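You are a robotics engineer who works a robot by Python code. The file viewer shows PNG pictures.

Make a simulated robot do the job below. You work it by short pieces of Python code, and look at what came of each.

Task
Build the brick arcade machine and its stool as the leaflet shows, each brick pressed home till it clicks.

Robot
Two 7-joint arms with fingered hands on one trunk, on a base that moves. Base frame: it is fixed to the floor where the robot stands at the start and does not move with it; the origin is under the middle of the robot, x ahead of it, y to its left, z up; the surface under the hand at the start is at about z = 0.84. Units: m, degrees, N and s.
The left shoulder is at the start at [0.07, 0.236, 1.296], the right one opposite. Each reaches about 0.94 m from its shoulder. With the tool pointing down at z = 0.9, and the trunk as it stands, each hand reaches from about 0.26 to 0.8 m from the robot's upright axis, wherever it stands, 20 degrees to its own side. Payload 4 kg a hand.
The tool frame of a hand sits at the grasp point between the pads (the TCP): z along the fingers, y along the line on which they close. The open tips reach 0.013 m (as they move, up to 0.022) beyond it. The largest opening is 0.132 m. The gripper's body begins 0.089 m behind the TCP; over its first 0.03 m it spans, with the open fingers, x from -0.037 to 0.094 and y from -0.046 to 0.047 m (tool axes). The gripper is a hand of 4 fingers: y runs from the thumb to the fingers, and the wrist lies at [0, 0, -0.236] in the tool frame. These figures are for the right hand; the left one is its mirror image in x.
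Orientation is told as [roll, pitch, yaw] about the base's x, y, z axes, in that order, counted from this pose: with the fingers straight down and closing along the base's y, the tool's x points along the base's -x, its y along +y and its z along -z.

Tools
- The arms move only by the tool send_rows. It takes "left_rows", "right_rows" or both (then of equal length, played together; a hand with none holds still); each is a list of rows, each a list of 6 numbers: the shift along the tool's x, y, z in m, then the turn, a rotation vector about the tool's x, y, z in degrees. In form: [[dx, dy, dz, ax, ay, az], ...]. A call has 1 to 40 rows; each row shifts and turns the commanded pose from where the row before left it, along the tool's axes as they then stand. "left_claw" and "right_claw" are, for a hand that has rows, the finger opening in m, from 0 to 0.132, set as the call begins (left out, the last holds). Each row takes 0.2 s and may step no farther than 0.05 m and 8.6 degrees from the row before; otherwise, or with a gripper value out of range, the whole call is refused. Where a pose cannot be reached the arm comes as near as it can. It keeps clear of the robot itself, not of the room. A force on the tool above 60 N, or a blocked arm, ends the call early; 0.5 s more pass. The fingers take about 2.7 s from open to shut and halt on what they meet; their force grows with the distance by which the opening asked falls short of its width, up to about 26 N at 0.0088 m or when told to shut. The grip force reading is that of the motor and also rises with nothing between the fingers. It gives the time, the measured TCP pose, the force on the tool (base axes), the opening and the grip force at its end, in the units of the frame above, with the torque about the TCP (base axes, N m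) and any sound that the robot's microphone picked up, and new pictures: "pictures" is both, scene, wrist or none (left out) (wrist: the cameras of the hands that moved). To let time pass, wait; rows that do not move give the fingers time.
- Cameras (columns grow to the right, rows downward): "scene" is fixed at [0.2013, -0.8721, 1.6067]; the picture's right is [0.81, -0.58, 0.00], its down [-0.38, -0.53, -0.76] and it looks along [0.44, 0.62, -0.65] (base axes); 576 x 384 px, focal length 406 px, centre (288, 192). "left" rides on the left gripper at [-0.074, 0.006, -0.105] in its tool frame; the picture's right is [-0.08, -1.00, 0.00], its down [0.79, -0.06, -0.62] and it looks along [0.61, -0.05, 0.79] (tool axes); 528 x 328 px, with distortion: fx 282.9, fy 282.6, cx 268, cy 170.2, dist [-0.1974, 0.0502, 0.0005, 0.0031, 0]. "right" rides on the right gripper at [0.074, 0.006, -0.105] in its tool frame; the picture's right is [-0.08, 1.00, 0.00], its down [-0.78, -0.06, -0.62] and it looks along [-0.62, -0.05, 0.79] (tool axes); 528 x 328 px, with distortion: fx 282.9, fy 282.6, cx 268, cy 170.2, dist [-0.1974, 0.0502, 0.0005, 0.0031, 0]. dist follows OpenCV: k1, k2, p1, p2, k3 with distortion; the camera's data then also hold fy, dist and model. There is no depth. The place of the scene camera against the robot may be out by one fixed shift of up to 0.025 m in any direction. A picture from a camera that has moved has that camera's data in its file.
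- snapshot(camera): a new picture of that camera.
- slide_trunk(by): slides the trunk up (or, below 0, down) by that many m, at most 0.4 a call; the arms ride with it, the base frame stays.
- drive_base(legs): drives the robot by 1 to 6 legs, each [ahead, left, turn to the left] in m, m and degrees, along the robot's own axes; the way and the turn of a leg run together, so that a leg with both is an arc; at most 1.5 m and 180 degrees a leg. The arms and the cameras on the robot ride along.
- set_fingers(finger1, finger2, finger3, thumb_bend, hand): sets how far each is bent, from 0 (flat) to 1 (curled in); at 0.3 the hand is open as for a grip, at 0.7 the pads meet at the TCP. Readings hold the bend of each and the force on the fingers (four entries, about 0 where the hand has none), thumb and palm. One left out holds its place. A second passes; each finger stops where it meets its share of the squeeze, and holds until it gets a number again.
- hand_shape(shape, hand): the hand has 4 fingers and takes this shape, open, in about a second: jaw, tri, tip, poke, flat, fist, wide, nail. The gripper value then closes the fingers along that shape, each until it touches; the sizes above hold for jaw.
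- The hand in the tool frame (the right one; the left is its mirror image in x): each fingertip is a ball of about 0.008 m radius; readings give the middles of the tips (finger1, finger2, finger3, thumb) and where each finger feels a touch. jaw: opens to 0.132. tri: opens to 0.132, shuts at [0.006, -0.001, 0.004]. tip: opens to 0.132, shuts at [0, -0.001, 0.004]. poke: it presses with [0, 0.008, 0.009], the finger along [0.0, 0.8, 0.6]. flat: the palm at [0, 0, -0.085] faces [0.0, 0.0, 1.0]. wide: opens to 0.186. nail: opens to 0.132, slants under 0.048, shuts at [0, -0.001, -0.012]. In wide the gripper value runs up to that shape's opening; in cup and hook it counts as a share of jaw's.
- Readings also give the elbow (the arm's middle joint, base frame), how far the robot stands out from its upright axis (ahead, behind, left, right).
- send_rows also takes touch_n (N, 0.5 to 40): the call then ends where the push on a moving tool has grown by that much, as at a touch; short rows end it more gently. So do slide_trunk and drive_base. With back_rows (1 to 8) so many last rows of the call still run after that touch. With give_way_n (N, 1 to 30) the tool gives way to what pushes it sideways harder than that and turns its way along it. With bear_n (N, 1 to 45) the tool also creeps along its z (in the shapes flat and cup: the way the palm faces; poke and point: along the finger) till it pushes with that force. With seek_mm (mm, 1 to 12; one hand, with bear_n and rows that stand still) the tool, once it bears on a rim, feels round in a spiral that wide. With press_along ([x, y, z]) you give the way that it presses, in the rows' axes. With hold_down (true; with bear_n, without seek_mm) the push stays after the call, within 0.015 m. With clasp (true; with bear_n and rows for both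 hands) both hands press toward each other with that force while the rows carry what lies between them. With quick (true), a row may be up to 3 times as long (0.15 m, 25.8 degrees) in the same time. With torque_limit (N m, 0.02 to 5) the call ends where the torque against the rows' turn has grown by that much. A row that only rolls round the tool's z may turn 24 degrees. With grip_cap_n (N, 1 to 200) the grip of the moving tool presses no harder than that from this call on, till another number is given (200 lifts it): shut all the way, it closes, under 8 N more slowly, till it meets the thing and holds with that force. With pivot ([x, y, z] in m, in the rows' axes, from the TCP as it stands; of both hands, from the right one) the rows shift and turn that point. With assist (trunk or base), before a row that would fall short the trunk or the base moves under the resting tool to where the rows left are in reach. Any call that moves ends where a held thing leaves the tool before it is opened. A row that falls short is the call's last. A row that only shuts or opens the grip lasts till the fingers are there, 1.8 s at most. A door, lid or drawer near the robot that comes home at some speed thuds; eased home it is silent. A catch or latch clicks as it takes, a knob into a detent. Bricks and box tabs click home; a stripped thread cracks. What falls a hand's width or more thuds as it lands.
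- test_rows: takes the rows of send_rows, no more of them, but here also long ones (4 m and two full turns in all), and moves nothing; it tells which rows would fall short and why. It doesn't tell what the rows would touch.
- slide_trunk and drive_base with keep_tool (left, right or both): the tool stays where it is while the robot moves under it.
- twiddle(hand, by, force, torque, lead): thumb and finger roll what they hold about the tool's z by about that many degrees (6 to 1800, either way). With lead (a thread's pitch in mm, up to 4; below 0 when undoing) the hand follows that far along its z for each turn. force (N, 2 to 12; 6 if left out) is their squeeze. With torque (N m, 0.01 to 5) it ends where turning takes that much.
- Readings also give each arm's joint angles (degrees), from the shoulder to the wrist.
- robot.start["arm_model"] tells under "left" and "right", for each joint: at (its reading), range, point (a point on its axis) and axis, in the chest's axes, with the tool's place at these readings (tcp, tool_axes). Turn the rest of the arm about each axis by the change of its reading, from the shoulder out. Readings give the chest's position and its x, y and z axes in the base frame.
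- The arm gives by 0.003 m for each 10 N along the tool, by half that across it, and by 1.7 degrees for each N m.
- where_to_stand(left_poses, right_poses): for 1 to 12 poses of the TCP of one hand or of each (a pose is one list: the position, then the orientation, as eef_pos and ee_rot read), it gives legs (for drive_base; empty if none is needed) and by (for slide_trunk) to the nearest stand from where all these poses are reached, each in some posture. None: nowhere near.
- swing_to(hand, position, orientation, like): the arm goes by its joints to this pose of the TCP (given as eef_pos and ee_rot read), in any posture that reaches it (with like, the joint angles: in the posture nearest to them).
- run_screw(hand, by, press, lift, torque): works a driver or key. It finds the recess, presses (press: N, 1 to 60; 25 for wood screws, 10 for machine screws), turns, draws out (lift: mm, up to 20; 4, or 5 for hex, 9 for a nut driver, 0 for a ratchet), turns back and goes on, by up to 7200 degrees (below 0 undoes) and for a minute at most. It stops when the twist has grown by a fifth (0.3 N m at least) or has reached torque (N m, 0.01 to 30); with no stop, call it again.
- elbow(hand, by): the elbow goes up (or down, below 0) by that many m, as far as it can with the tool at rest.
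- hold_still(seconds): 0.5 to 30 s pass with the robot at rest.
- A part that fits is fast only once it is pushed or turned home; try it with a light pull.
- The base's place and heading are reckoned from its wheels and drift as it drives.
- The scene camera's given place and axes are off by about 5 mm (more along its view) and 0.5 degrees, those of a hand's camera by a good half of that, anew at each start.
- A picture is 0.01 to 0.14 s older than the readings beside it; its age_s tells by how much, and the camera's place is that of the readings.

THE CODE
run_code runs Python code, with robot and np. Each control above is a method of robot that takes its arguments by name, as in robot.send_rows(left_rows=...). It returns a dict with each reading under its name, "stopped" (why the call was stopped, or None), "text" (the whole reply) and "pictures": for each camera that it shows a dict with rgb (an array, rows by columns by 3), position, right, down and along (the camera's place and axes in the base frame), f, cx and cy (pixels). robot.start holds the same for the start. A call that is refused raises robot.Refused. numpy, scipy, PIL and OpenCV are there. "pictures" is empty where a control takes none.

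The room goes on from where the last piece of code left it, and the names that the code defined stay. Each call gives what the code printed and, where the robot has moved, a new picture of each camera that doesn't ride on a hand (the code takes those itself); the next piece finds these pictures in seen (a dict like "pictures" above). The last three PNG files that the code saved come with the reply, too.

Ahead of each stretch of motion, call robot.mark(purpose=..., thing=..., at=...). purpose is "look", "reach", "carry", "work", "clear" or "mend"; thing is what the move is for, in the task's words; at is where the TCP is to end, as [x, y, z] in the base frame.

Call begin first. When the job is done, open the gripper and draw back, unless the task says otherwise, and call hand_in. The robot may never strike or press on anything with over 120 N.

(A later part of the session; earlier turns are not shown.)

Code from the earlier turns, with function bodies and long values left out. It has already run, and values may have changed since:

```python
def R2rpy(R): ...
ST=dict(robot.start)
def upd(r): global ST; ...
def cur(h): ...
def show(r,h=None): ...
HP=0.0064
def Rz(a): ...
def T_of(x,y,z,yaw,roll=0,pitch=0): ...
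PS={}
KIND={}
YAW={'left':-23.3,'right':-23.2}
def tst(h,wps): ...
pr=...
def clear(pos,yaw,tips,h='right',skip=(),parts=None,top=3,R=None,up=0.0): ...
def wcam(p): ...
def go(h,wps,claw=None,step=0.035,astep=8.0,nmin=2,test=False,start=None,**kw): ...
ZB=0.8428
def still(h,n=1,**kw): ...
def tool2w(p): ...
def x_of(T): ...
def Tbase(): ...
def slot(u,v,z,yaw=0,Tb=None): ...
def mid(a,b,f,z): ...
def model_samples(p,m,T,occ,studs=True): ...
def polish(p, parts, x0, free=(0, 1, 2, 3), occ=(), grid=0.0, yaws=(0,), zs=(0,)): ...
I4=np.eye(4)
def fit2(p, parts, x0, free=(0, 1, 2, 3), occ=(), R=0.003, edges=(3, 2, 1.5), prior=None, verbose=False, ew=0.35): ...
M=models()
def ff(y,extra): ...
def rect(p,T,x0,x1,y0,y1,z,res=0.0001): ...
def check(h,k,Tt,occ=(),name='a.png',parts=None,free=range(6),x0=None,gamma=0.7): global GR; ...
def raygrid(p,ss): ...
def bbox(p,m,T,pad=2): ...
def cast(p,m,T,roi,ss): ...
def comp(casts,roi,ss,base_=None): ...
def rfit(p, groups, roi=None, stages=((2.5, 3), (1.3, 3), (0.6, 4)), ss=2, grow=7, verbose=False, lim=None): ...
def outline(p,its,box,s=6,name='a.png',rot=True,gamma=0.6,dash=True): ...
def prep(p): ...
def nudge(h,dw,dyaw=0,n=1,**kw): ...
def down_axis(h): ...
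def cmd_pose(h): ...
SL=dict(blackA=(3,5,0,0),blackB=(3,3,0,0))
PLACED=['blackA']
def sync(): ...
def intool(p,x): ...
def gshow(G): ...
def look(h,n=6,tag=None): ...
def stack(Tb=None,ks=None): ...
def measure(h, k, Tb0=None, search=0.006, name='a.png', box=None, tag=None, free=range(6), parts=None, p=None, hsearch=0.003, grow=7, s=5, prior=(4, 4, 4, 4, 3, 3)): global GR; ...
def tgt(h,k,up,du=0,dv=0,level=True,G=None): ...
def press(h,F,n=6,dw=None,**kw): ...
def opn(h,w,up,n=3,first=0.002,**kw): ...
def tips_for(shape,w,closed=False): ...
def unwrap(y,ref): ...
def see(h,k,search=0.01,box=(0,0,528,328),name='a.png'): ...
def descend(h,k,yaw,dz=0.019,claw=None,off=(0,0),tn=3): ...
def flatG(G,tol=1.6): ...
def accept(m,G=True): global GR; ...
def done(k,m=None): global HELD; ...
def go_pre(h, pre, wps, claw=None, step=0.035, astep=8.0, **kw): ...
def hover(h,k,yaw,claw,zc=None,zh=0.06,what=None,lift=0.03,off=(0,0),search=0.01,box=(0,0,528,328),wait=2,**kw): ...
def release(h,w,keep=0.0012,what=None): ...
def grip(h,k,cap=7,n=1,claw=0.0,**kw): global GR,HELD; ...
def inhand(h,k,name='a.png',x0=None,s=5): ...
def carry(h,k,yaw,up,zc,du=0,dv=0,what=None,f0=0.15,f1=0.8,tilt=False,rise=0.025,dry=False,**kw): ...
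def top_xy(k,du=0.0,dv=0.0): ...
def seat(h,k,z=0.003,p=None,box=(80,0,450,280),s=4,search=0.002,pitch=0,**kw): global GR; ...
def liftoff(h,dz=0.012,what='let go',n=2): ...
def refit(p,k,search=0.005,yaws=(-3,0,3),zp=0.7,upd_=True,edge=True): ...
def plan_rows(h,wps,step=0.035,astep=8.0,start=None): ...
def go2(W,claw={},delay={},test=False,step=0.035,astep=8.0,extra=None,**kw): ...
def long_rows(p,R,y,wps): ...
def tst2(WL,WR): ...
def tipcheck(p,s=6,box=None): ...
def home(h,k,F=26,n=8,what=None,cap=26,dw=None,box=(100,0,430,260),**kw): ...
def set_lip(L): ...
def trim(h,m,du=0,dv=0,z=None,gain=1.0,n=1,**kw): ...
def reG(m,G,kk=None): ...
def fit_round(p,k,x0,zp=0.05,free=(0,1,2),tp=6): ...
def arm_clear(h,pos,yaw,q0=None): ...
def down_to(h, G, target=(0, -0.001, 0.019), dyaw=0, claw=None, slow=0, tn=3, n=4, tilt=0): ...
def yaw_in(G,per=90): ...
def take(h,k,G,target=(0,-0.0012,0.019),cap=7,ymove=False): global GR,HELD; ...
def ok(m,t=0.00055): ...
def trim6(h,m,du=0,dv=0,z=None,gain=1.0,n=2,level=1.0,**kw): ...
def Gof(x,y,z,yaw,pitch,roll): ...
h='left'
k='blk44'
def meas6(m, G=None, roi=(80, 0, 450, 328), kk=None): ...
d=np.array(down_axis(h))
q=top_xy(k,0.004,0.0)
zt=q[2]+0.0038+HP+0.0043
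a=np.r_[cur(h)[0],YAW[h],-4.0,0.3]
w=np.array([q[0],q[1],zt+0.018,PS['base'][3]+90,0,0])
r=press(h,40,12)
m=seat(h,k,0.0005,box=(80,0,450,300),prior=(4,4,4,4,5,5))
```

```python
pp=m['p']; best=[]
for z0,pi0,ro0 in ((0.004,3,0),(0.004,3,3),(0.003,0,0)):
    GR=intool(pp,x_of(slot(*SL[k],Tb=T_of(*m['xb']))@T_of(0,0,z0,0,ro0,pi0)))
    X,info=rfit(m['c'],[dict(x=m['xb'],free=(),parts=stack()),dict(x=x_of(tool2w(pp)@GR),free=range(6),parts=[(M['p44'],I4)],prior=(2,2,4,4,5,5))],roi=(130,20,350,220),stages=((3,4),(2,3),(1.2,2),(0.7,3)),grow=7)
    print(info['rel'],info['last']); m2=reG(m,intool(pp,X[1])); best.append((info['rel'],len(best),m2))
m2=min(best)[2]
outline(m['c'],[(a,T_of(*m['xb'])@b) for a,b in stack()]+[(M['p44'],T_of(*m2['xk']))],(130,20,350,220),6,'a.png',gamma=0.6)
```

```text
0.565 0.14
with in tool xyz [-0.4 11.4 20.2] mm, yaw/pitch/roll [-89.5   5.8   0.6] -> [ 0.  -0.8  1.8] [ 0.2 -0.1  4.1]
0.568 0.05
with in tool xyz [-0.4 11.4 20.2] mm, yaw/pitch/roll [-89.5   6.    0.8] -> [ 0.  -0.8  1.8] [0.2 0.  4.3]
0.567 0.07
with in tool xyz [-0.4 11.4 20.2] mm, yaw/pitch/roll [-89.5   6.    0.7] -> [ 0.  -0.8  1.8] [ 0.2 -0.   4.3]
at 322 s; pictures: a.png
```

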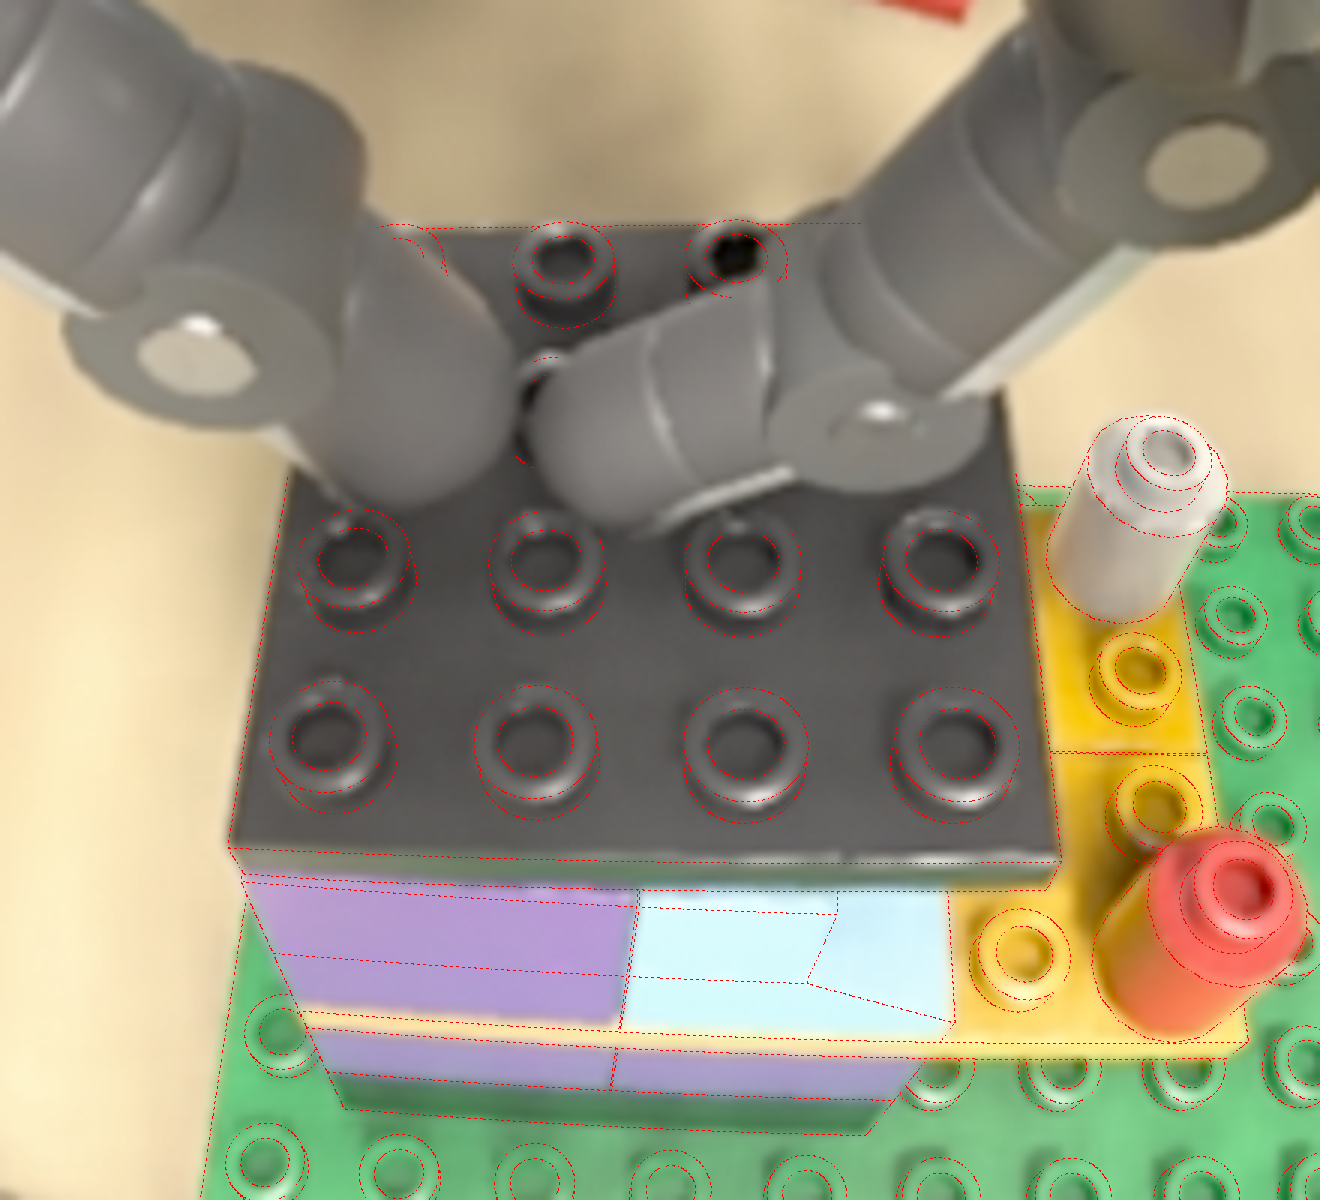

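```python
accept(m,G=False); pc,Rc,_=cmd_pose(h); print(pc,R2rpy(Rc))
q=top_xy(k,-0.0065,0.0005); robot.mark(purpose='work',thing='black 4x4 plate',at=[float(q[0]),float(q[1]),0.956])
r=nudge(h,[0,0,0.9695-pc[2]],n=2); show(r,h)
r=go(h,[[q[0],q[1],0.9685,PS['base'][3]+90,0,0]],step=0.008,nmin=3); show(r,h); print(r[h+'_fingertips'])
m=seat(h,k,0.002,pitch=4,box=(80,0,450,300),prior=(2,2,4,4,5,5))
```

```text
[0.8527 0.0251 0.9376] [-0.0576  0.1577 55.9614]
t 322.8 stopped stopped in row 2 (left hand): the held thing left the tool; the commanded pose is now the measured one
left eef_pos=[0.8546, 0.0247, 0.9668] ee_rot=[0.1, 0.3, 55.8] ft_force=[0.6, 0.7, 0.6] torque=[0.04, 0.0, 0.01] gripper_width=0.0039 grip_force=0.1 finger forces=[0.0, 0.0, 0.0, 0.0, 0.0, 0.1] joint angles=[116.7, 11.7, -121.5, 84.0, -66.8, 28.6, -29.9]
  > left joints allow a turn about the tool's z of: [160.0, -210.0]
  > stops so far: 1
  > stopped in row 2 (left hand): the held thing left the tool; the commanded pose is now the measured one
t 323.9 stopped None
left eef_pos=[0.8431, 0.0304, 0.9685] ee_rot=[0.0, 0.3, 55.8] ft_force=[0.2, -1.3, -0.1] torque=[-0.01, 0.0, 0.0] gripper_width=0.004 grip_force=0.1 finger forces=[0.1, 0.0, 0.0, 0.1, 0.0, 0.0] joint angles=[117.2, 13.4, -120.4, 87.8, -67.0, 27.3, -28.0]
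  > left joints allow a turn about the tool's z of: [160.0, -200.0]
  > stops so far: 1
[[-0.023, 0.1007, -0.0111], [0.0005, 0.0091, 0.0055], [0.0235, 0.1009, -0.0097], [0.0003, -0.0127, 0.003]]
base [  0.8229   0.0434   0.8453 -33.2907   0.       0.    ] moved [ 0.6 -1.6 -0.7] 0.63 0.495 0.07
held in tool xyz [ 0.8 -8.1 31.8] mm, yaw/pitch/roll [-89.    3.9   0.3]  vs slot (u back+, v left+, z) mm [ 0.1 -0.8  1.8] yaw/roll/pitch [0.1 0.  3.9]
at 324 s; pictures: scene, a.png
```

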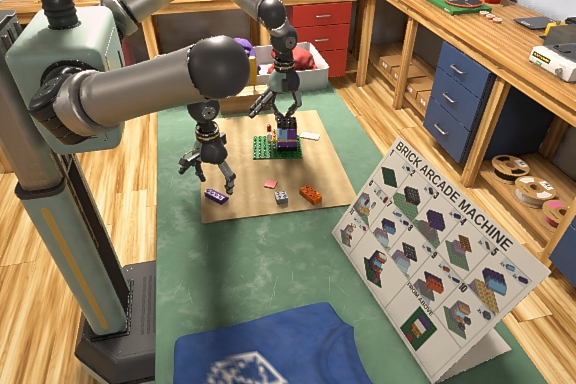

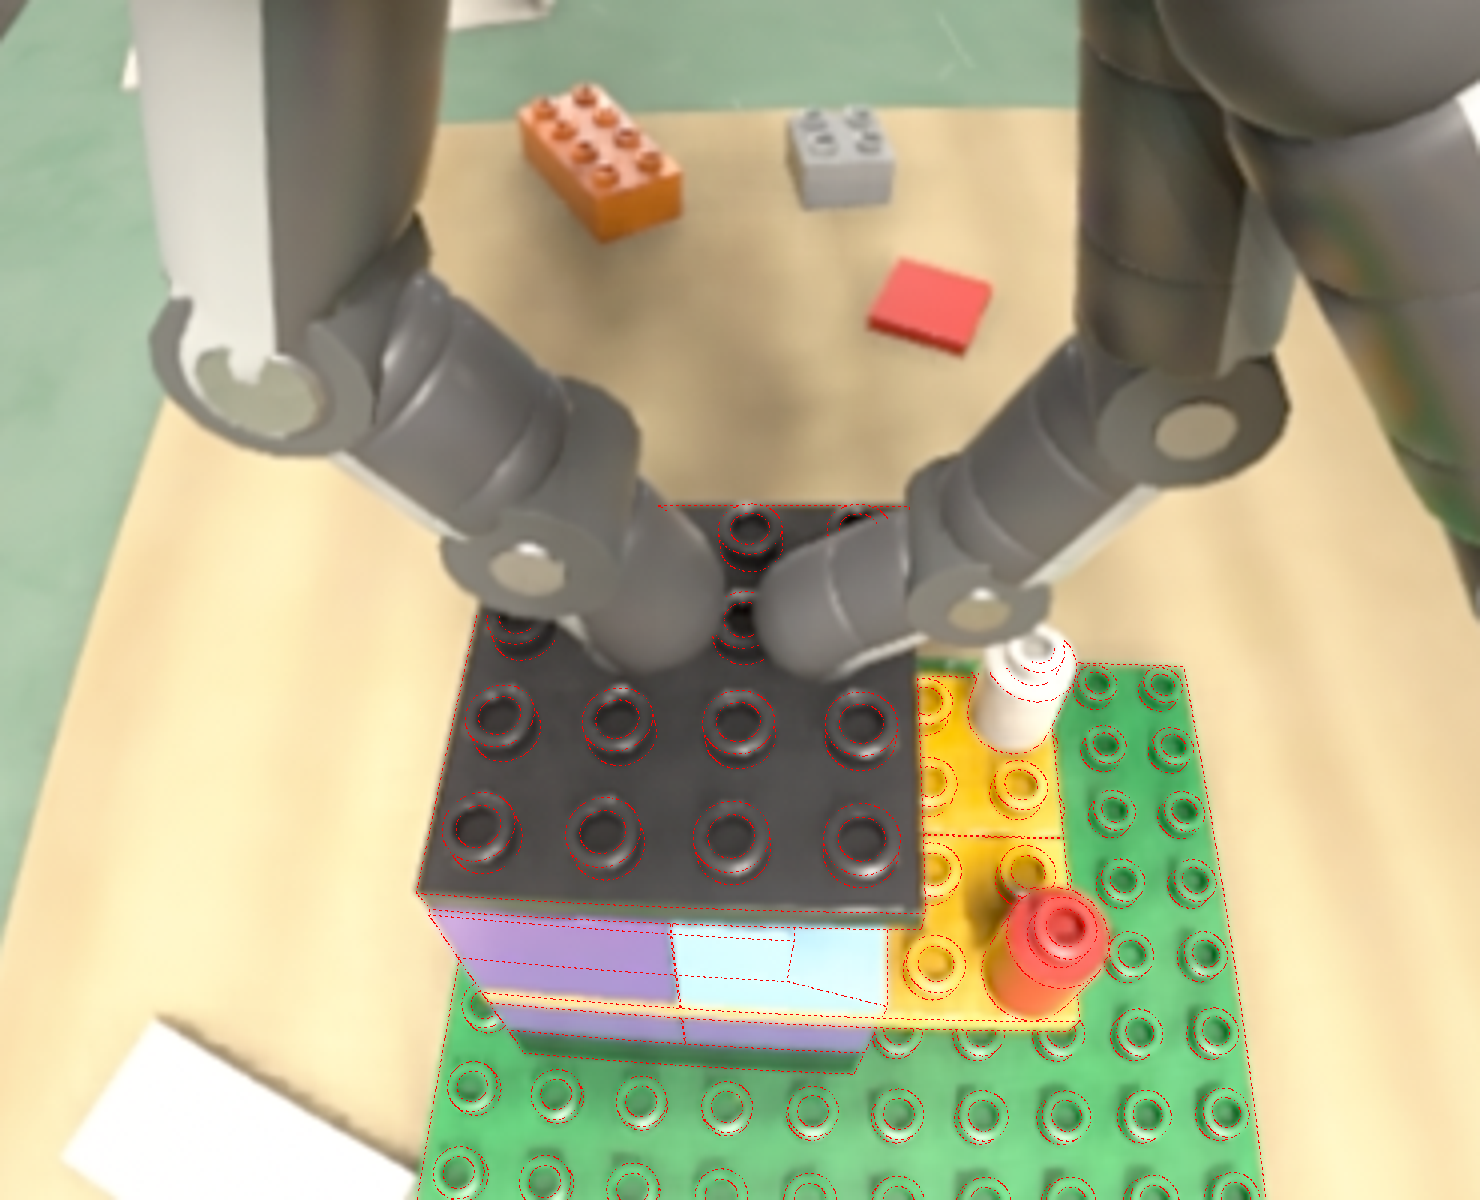

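```python
accept(m,G=False); r=press(h,42,12); print(r.get(h+'_touch'))
m=seat(h,k,0.0,box=(80,0,450,300),prior=(2,2,4,4,5,5))
```

```text
t 326.8 stopped None
left eef_pos=[0.8452, 0.0299, 0.9591] ee_rot=[-1.7, 0.0, 56.3] ft_force=[0.6, 3.2, 43.7] torque=[-0.14, -0.35, 0.03] gripper_width=0.0015 grip_force=0.0 finger forces=[0.1, 1.1, 0.0, 0.0, 44.8, 0.0] joint angles=[115.8, 13.4, -120.5, 87.6, -66.0, 24.5, -27.3]
  > left joints allow a turn about the tool's z of: [160.0, -200.0]
  > heard: click
  > stops so far: 1
mean [3.28, 0.08, 31.57] [[-0.023, 0.1007, -0.0111], [-0.0001, 0.0097, 0.0058], [0.0235, 0.1009, -0.0097], [-0.0002, -0.0073, 0.0024]]
[None, [-0.0049, 0.0077, 0.0133], None, [-0.0012, -0.0089, 0.0131]]
base [  0.8224   0.0451   0.8457 -33.238    0.       0.    ] moved [-0.5  1.7  0.4] 0.05 0.52 0.03
held in tool xyz [ 0.6 -4.2 24.7] mm, yaw/pitch/roll [-89.5   1.3   0.3]  vs slot (u back+, v left+, z) mm [ 0.3 -0.8 -0.7] yaw/roll/pitch [ 0.   0.3 -0.4]
at 327 s; pictures: scene, a.png
```

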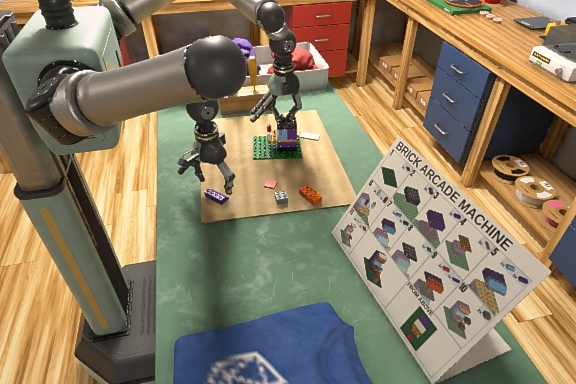

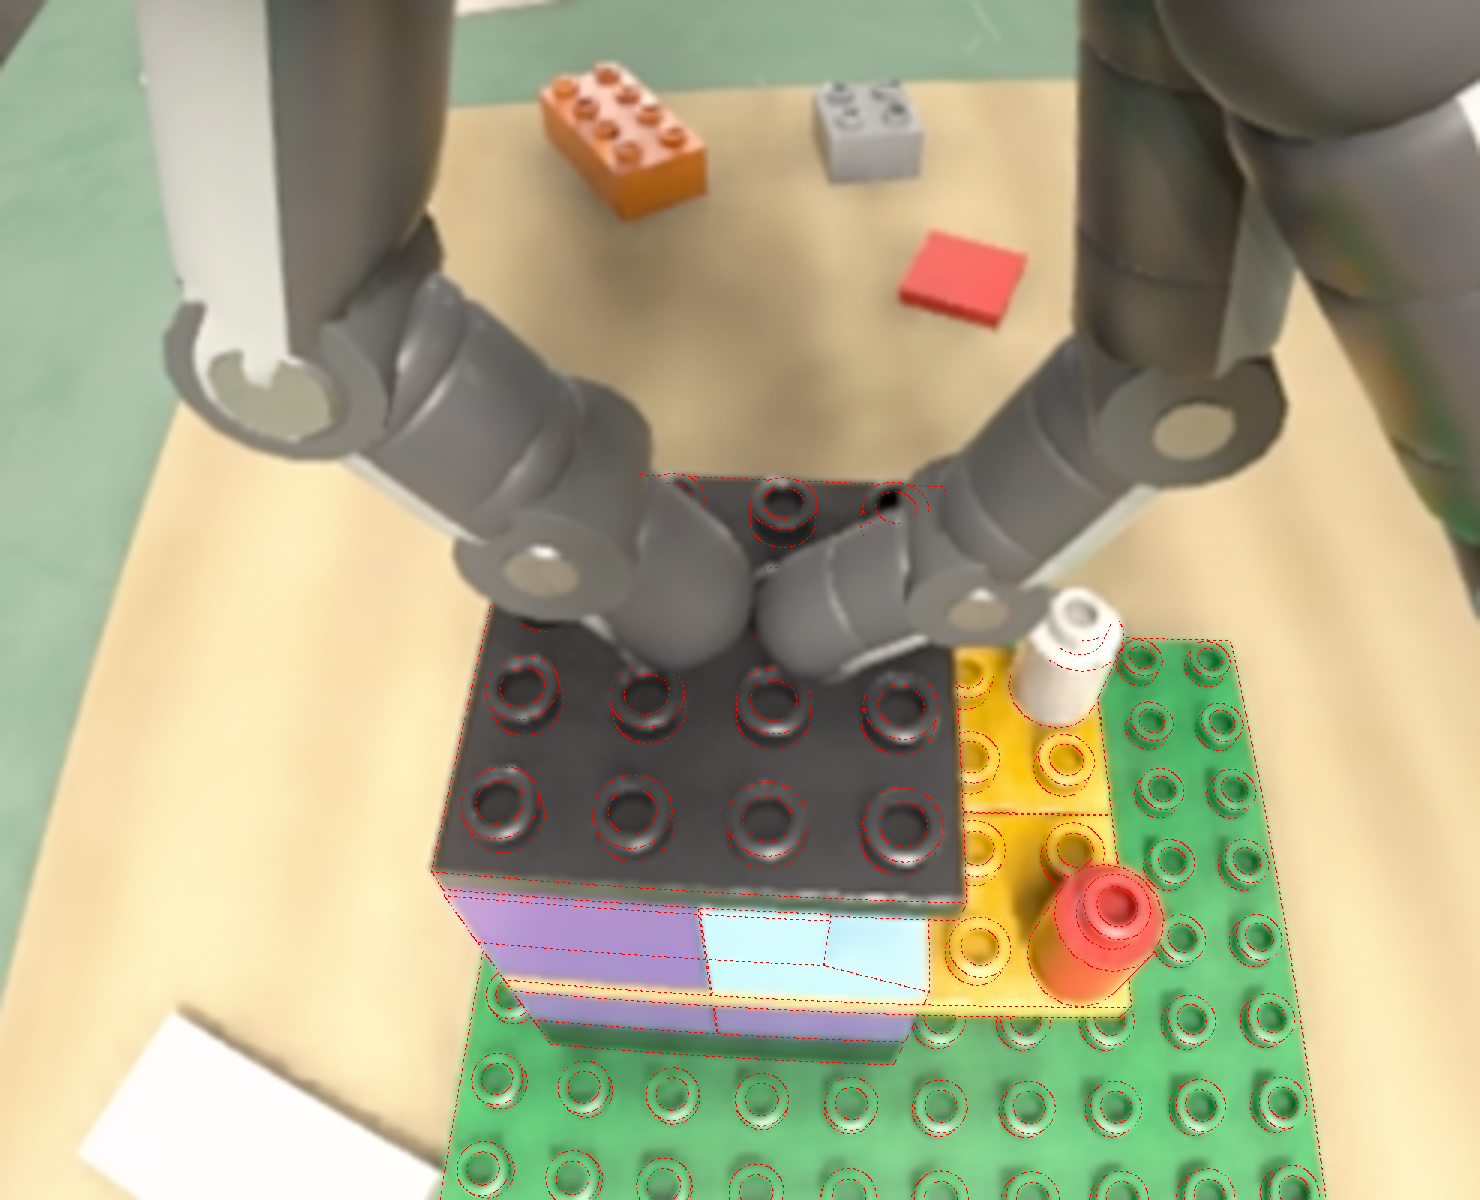

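```python
import inspect
print(KIND); print({k:{a:b for a,b in v.items() if np.isscalar(b)} for k,v in M.items()}); print(PLACED if 'PLACED' in globals() else None)
```

```text
{'base': 'base', 'blackA': 'b24', 'blackB': 'b24', 'pur1': 'b24', 'pur2': 'b24', 'pur3': 'b24', 'pur4': 'b24', 'yel1': 'p26', 'yel2': 'p26', 'orange': 'b24', 'grey1': 'b22', 'grey2': 'b22', 'redt': 't22', 'whitet': 't24', 'blue14': 'b14', 'psl': 'sl', 'bsl': 'sl', 'blk44': 'p44', 'rr': 'r11', 'wr': 'r11'}
{'b24': {'h': 0.0192, 'nx': 4, 'ny': 2, 'rnd': False, 'slope': False}, 'b14': {'h': 0.0192, 'nx': 4, 'ny': 1, 'rnd': False, 'slope': False}, 'b22': {'h': 0.0192, 'nx': 2, 'ny': 2, 'rnd': False, 'slope': False}, 'sl': {'h': 0.0192, 'nx': 4, 'ny': 2, 'rnd': False, 'slope': True}, 'p26': {'h': 0.0064, 'nx': 6, 'ny': 2, 'rnd': False, 'slope': False}, 'p44': {'h': 0.0064, 'nx': 4, 'ny': 4, 'rnd': False, 'slope': False}, 't24': {'h': 0.0064, 'nx': 4, 'ny': 2, 'rnd': False, 'slope': False}, 't22': {'h': 0.0064, 'nx': 2, 'ny': 2, 'rnd': False, 'slope': False}, 'r11': {'h': 0.0192, 'nx': 1, 'ny': 1, 'rnd': True, 'slope': False}, 'base': {'h': 0.0064, 'nx': 10, 'ny': 8, 'rnd': False, 'slope': False}}
['blackA', 'blackB', 'pur2', 'pur1', 'yel1', 'yel2', 'pur3', 'bsl', 'wr', 'rr', 'pur4', 'blue14']
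at 327 s; pictures: none, as the robot has not moved
```

```python
print(k,h,m['xb'],m['d'])
done('blk44',m)
p=see('right','psl',0.01)
G=intool(p,PS['psl']); print(gshow(G), yaw_in(G)); print(cur('right')[0],YAW,cur('left')[0]); print(ST['left_shape'],ST['right_shape'],ST['right_fingertips'])
print(M['sl'].keys())
```

```text
blk44 left [  0.8224   0.0451   0.8457 -33.238    0.       0.    ] [ 0.0003 -0.0008 -0.0007  0.0425  0.3168 -0.4172]
psl edge [  0.5391  -0.0597   0.8428 108.4107] render [  0.5386  -0.0599   0.844  108.1246] moved [-0.9 -1.1  1.2] 0.52 0.05
    in tool xyz [-3.   3.5 58. ] mm, yaw/pitch/roll [88.2 -0.4  0.2]
in tool xyz [-3.   3.5 58. ] mm, yaw/pitch/roll [88.2 -0.4  0.2] -1.7754248207421597
[ 0.5367 -0.0639  0.902 ] {'left': np.float64(55.8), 'right': np.float64(19.9)} [0.8452 0.0299 0.9591]
tip tip [[0.023, 0.1032, -0.0129], [0.0, 0.0465, 0.0055], [-0.0221, 0.1021, -0.0122], [-0.0003, -0.0493, 0.0029]]
dict_keys(['V', 'F', 'N', 'd', 'E', 'S', 'h', 'nx', 'ny', 'rnd', 'slope'])
at 327 s; pictures: a.png
```

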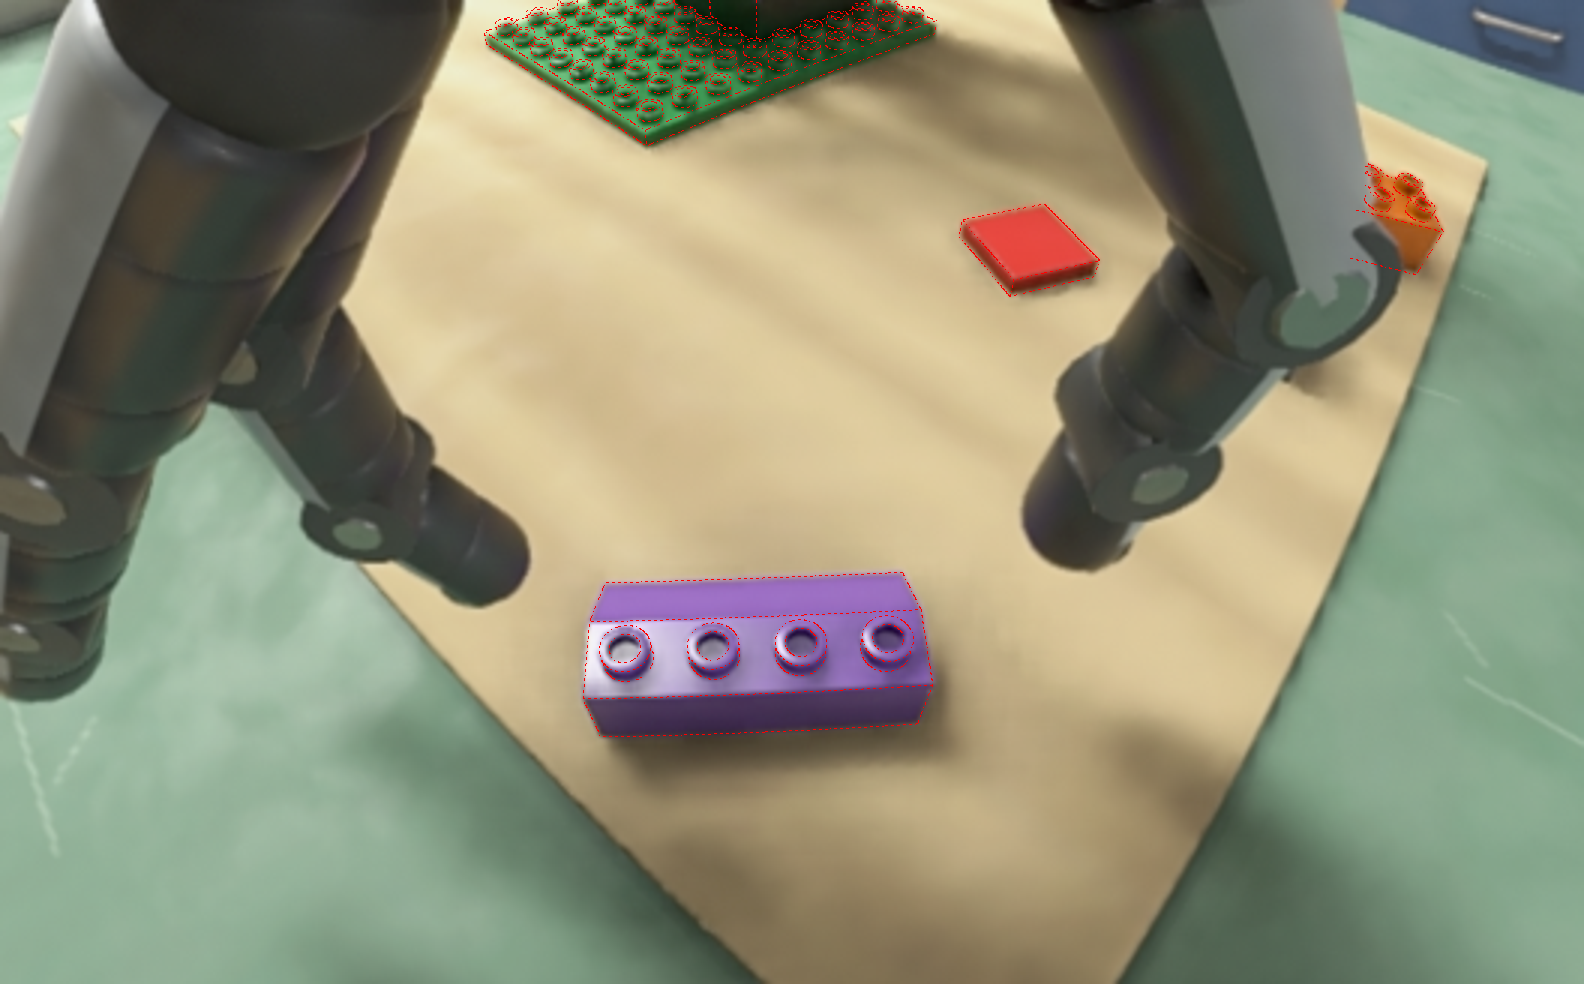

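```python
g=PS['grey2']
for y in (74.4,164.4):
    print(y,arm_clear('left',[g[0],g[1],ZB+0.019],y),arm_clear('left',[g[0],g[1],ZB+0.06],y), clear(np.array([g[0],g[1],ZB+0.021]),y,tips_for('tip',0.046),'left',skip=('grey2',),up=0.04))
    tst('left',[[0.845,0.03,0.99,56],[0.90,0.13,0.99,(56+y)/2],[g[0],g[1],ZB+0.06,y],[g[0],g[1],ZB+0.019,y],[g[0],g[1],0.93,y],[0.76,0.26,0.96,120]])
parts={j:(M[KIND[j]],slot(*SL[j])) for j in PLACED+['psl','orange']}; parts['base']=(M['base'],Tbase())
for kk,hh,y in (('grey1','right',-33.2),('grey2','left',146.8),('redt','right',-33.2)):
    q=top_xy(kk)+[0,0,0.019 if kk!='redt' else 0.0]
    print(kk,q,clear(q,y,tips_for('tip',0.032,True),hh,parts=parts,top=5),clear(q,y,tips_for('tip',0.046,True),hh,parts=parts,top=5))
    print(arm_clear(hh,q,y))
```

```text
74.4 (array([ 106.,   30., -128.,   83.,  -62.,   18.,  -30.]), np.float64(0.0), {'fore': 117, 'wrist': 104, 'hand': 102, 'cam': 61}) (array([ 111.,   30., -128.,   84.,  -65.,   21.,  -29.]), np.float64(0.0), {'fore': 146, 'wrist': 106, 'hand': 102, 'cam': 60}) [(np.float64(52.3), 'base', 0, 2), (np.float64(85.3), 'yel1', 0, 1), (np.float64(86.8), 'rr', 0, 1)]
['every row is in reach']
164.4 (array([ 100.,   32., -116.,   80.,  -71.,   12.,   55.]), np.float64(0.0), {'fore': 104, 'wrist': 104, 'hand': 102, 'cam': 116}) (array([ 105.,   33., -117.,   82.,  -73.,   15.,   56.]), np.float64(0.0), {'fore': 136, 'wrist': 106, 'hand': 102, 'cam': 116}) [(np.float64(13.3), 'base', 2, 2), (np.float64(20.9), 'whitet', 0, 2), (np.float64(27.2), 'blue14', 2, 2)]
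['every row is in reach']
grey1 [0.7688 0.0802 0.8711] [(np.float64(2.2), 'base', 1, 2), (np.float64(19.6), 'rr', 2, 0), (np.float64(22.9), 'yel2', 3, 1), (np.float64(24.4), 'yel1', 1, 1), (np.float64(26.2), 'wr', 3, 1)] [(np.float64(3.2), 'base', 1, 2), (np.float64(19.6), 'rr', 2, 0), (np.float64(24.5), 'yel2', 3, 1), (np.float64(25.6), 'yel1', 2, 1), (np.float64(27.1), 'orange', 4, 0)]
(array([ 102.,   -7., -113.,   82.,  -67.,   16.,   99.]), np.float64(0.0), {'fore': 254, 'wrist': 236, 'hand': 234, 'cam': 240})
grey2 [0.7688 0.0802 0.8903] [(np.float64(21.1), 'base', 1, 2), (np.float64(22.5), 'yel1', 3, 2), (np.float64(23.2), 'yel2', 1, 2), (np.float64(23.4), 'rr', 3, 2), (np.float64(24.8), 'wr', 1, 2)] [(np.float64(21.4), 'base', 1, 2), (np.float64(23.1), 'yel1', 3, 2), (np.float64(23.9), 'yel2', 1, 2), (np.float64(24.9), 'rr', 3, 2), (np.float64(26.2), 'wr', 1, 2)]
(array([ 105.,   23., -112.,  105.,  -71.,    9.,   71.]), np.float64(0.0), {'fore': 166, 'wrist': 237, 'hand': 234, 'cam': 250})
redt [0.7688 0.0802 0.8905] [(np.float64(21.3), 'base', 1, 2), (np.float64(22.4), 'yel2', 3, 2), (np.float64(23.3), 'yel1', 1, 2), (np.float64(23.4), 'wr', 3, 2), (np.float64(24.8), 'rr', 1, 2)] [(np.float64(21.6), 'base', 1, 2), (np.float64(23.1), 'yel2', 3, 2), (np.float64(23.9), 'yel1', 1, 2), (np.float64(24.8), 'wr', 3, 2), (np.float64(26.2), 'rr', 1, 2)]
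(array([ 105.,   -6., -112.,   83.,  -68.,   17.,   99.]), np.float64(0.0), {'fore': 262, 'wrist': 237, 'hand': 234, 'cam': 240})
at 327 s; pictures: scene
```

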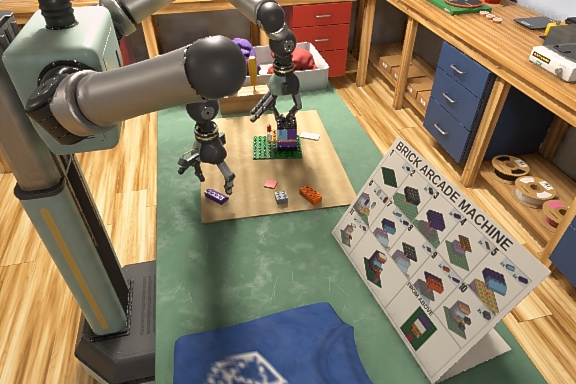

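```python
liftoff('left',0.012,'black plate')
p=hover('left','grey2',74.4,0.05,zc=0.982,lift=0.006,what='grey 2x2 brick (upper one of the stool)',wait=0)
G=intool(p,PS['grey2']); print(gshow(G),yaw_in(G))
```

```text
t 327.7 stopped None
left eef_pos=[0.8458, 0.0299, 0.9721] ee_rot=[-0.5, -0.2, 56.3] ft_force=[-1.2, -0.1, -0.5] torque=[-0.01, -0.01, 0.01] gripper_width=0.0021 grip_force=0.1 finger forces=[0.0, 0.0, 0.1, 0.0, 0.1, 0.0] joint angles=[117.0, 13.0, -119.8, 87.1, -67.9, 26.8, -27.9]
  > left joints allow a turn about the tool's z of: [160.0, -200.0]
  > stops so far: 1
t 329.9 stopped None
left eef_pos=[0.9338, 0.1799, 0.9021] ee_rot=[0.1, 0.2, 74.4] ft_force=[0.3, -0.5, -0.9] torque=[0.05, 0.0, -0.04] gripper_width=0.0489 grip_force=0.0 finger forces=[0.1, 0.0, 0.0, 0.0, 0.0, 0.0] joint angles=[111.8, 31.1, -127.4, 86.7, -65.2, 19.9, -28.6]
  > left joints allow a turn about the tool's z of: [150.0, -210.0]
  > stops so far: 1
grey2 edge [  0.933    0.1771   0.8423 -14.845 ] render [  0.9333   0.1782   0.8445 -15.0147] moved [ 0.1 -0.2  2.2] 0.39 0.2
    in tool xyz [ 1.6 -0.1 57.6] mm, yaw/pitch/roll [-89.4  -0.1   0.2]
in tool xyz [ 1.6 -0.1 57.6] mm, yaw/pitch/roll [-89.4  -0.1   0.2] 0.5852937491902992
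at 330 s; pictures: scene, a.png
```

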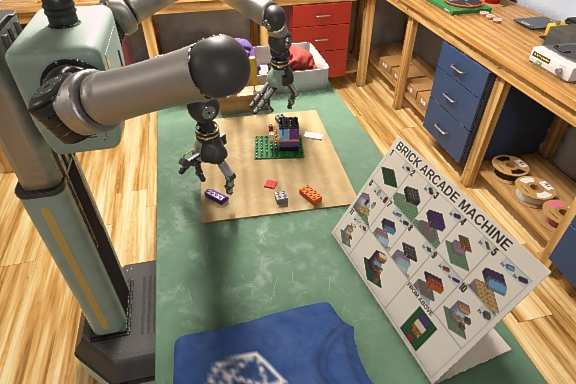

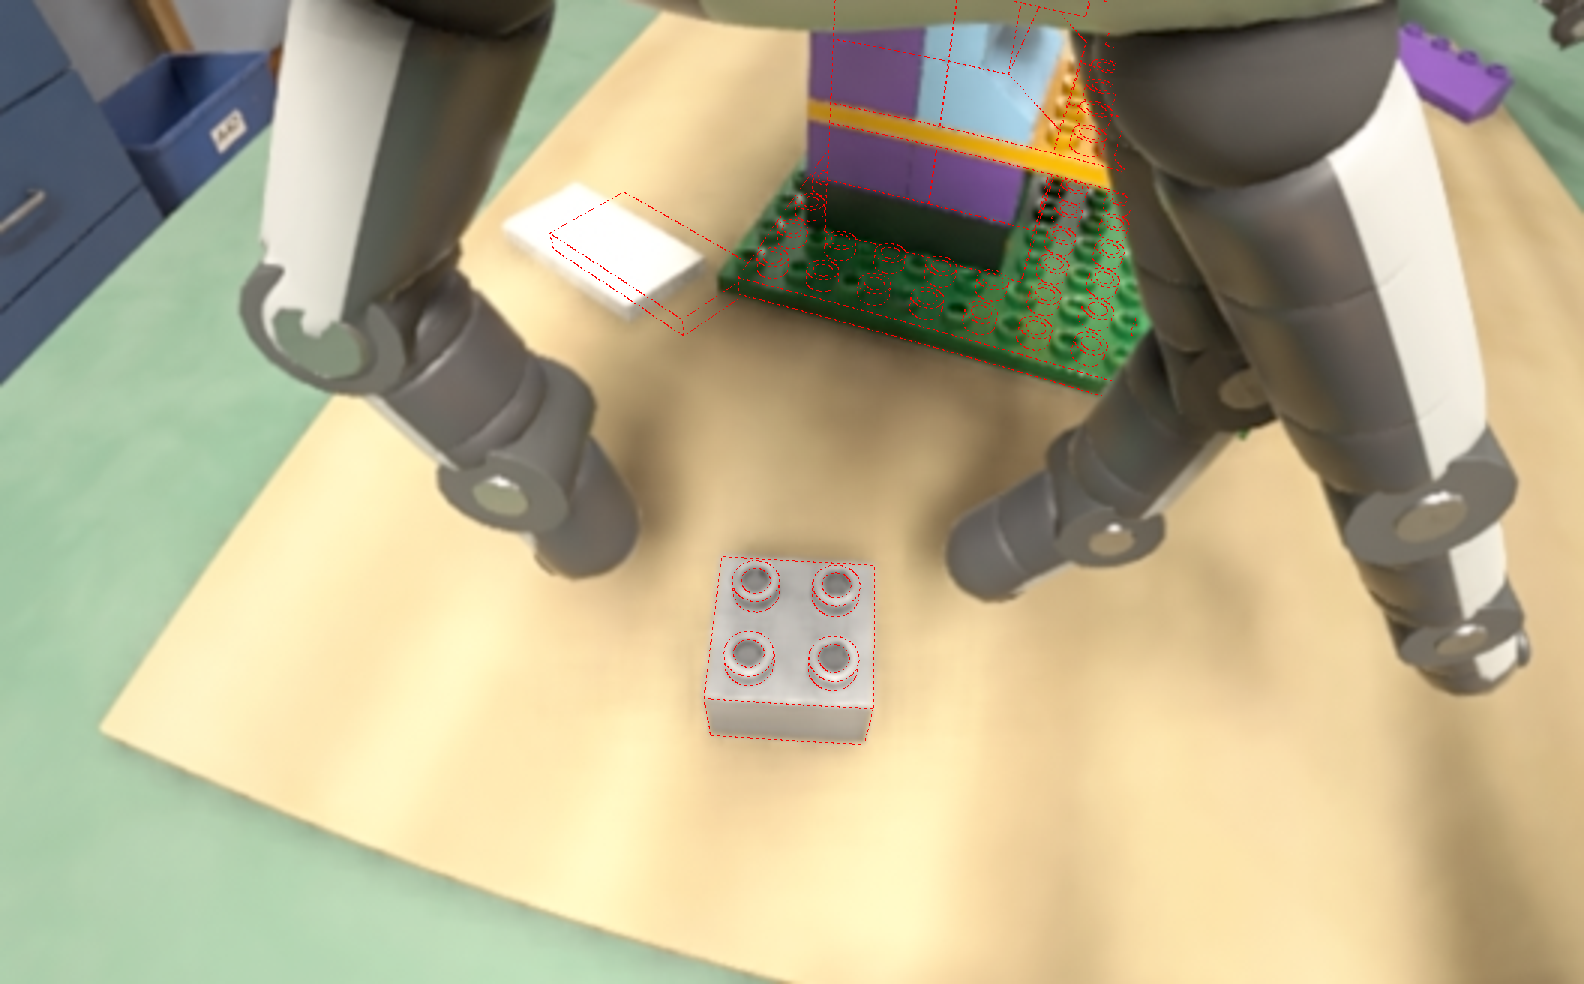

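```python
pl=p
ml=measure('left',None,p=pl,search=0.008,box=(150,0,420,160),name='a.png')
x=refit(pl,'whitet',0.02,yaws=(-6,-3,0,3,6),upd_=False)
pr=look('right'); mr=measure('right',None,p=pr,search=0.006,box=(140,0,340,70),name='b.png',s=6)
print(PS['base'])
```

```text
Traceback (most recent call last):
  File "code185", line 2, in <module>
    ml=measure('left',None,p=pl,search=0.008,box=(150,0,420,160),name='a.png')
  File "code54", line 28, in measure
    X,info=rfit(c,g,roi=box,stages=((2,3),(1.2,2),(0.7,3)),grow=grow); xb=X[0]; print('base',xb,'moved',np.round((xb-PS['base'])[:3]*1000,1),round(xb[3]-PS['base'][3],2),info['rel'],info['last'])
           ~~~~^^^^^^^^^^^^^^^^^^^^^^^^^^^^^^^^^^^^^^^^^^^^^^^^^^^^^^
  File "code40", line 75, in rfit
    F=np.array(F).T; y=filt(img,False); w=np.ones(len(y),np.float32); lam=0.02*np.eye(F.shape[1])
                                                                                      ~~~~~~~^^^
IndexError: tuple index out of range
at 330 s; pictures: none, as the robot has not moved
```

```python
c=wcam(pl); parts=stack()
xb=polish(c,[(a,b,'l') for a,b in parts],PS['base'],free=(0,1,3),grid=0.008,yaws=(-1.5,0,1.5))[0]; print(xb)
outline(c,[(a,T_of(*xb)@b) for a,b in parts],(150,0,420,160),5,'a.png',gamma=0.7)
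```

```text
[  0.8285   0.0425   0.8457 -33.1071   0.       0.    ]
at 330 s; pictures: a.png
```

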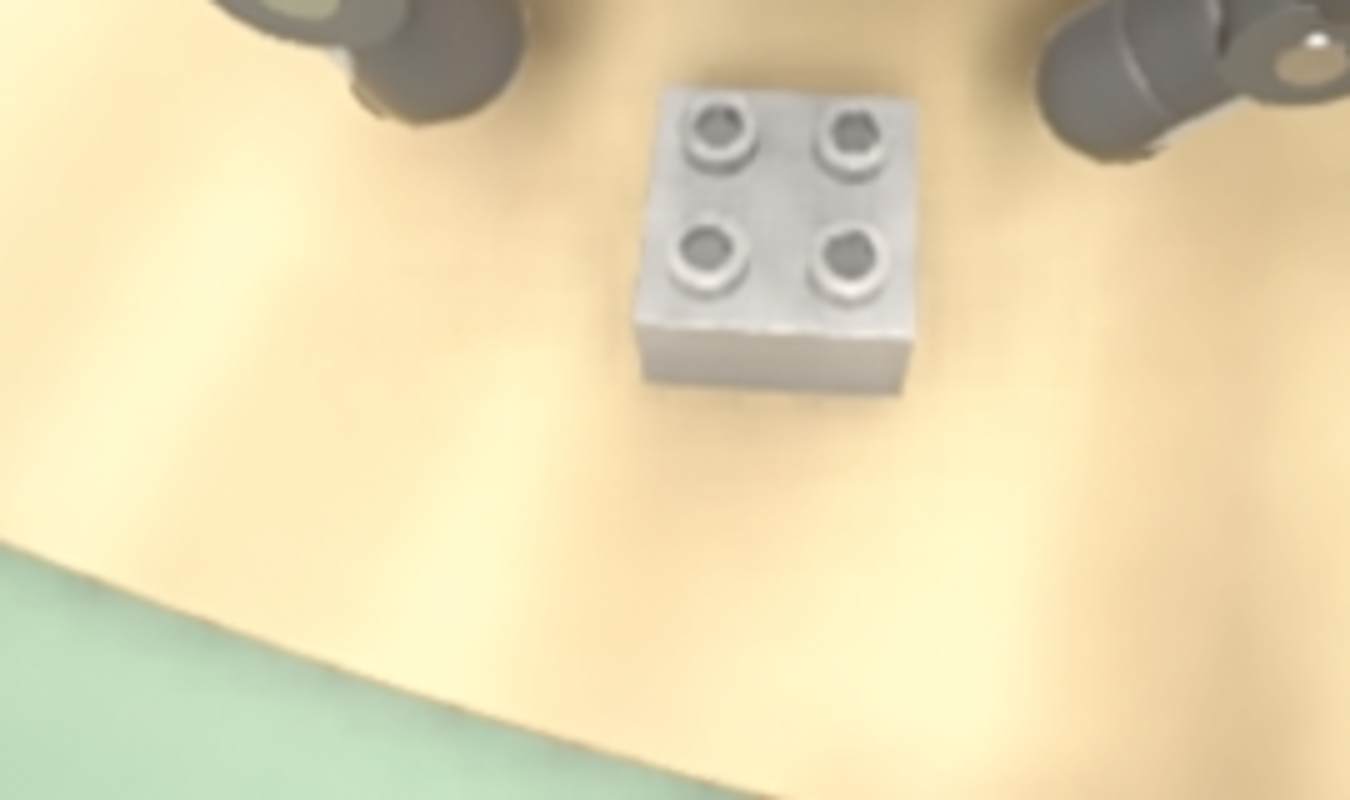

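```python
ml=measure('left',None,p=pl,search=0.008,box=(110,170,400,328),name='a.png')
x=refit(pl,'whitet',0.02,yaws=(-6,-3,0,3,6),upd_=False)
pr=look('right'); mr=measure('right',None,p=pr,search=0.006,box=(190,258,390,328),name='b.png',s=6)
print(PS['base'])
outline(wcam(pl),[(M['t24'],T_of(*x))],(250,200,400,300),8,'c.png',gamma=1.3)
```

```text
base [  0.8286   0.0431   0.8461 -33.1747   0.       0.    ] moved [ 6.2 -2.   0.4] 0.06 0.58 0.09
whitet edge [  0.9641   0.0243   0.8439 -53.397 ] render [  0.964    0.0265   0.8455 -53.4751] moved [15.2 -6.7  1.6] 0.449 0.3 | in tool xyz [139.4 -70.4  56.9] mm, yaw/pitch/roll [-127.9    0.     0.2]
base [  0.8285   0.0418   0.8436 -33.061    0.       0.    ] moved [ 6.2 -3.3 -2.1] 0.18 0.463 0.17
[  0.8224   0.0451   0.8457 -33.238    0.       0.    ]
at 330 s; pictures: a.png, b.png, c.png
```

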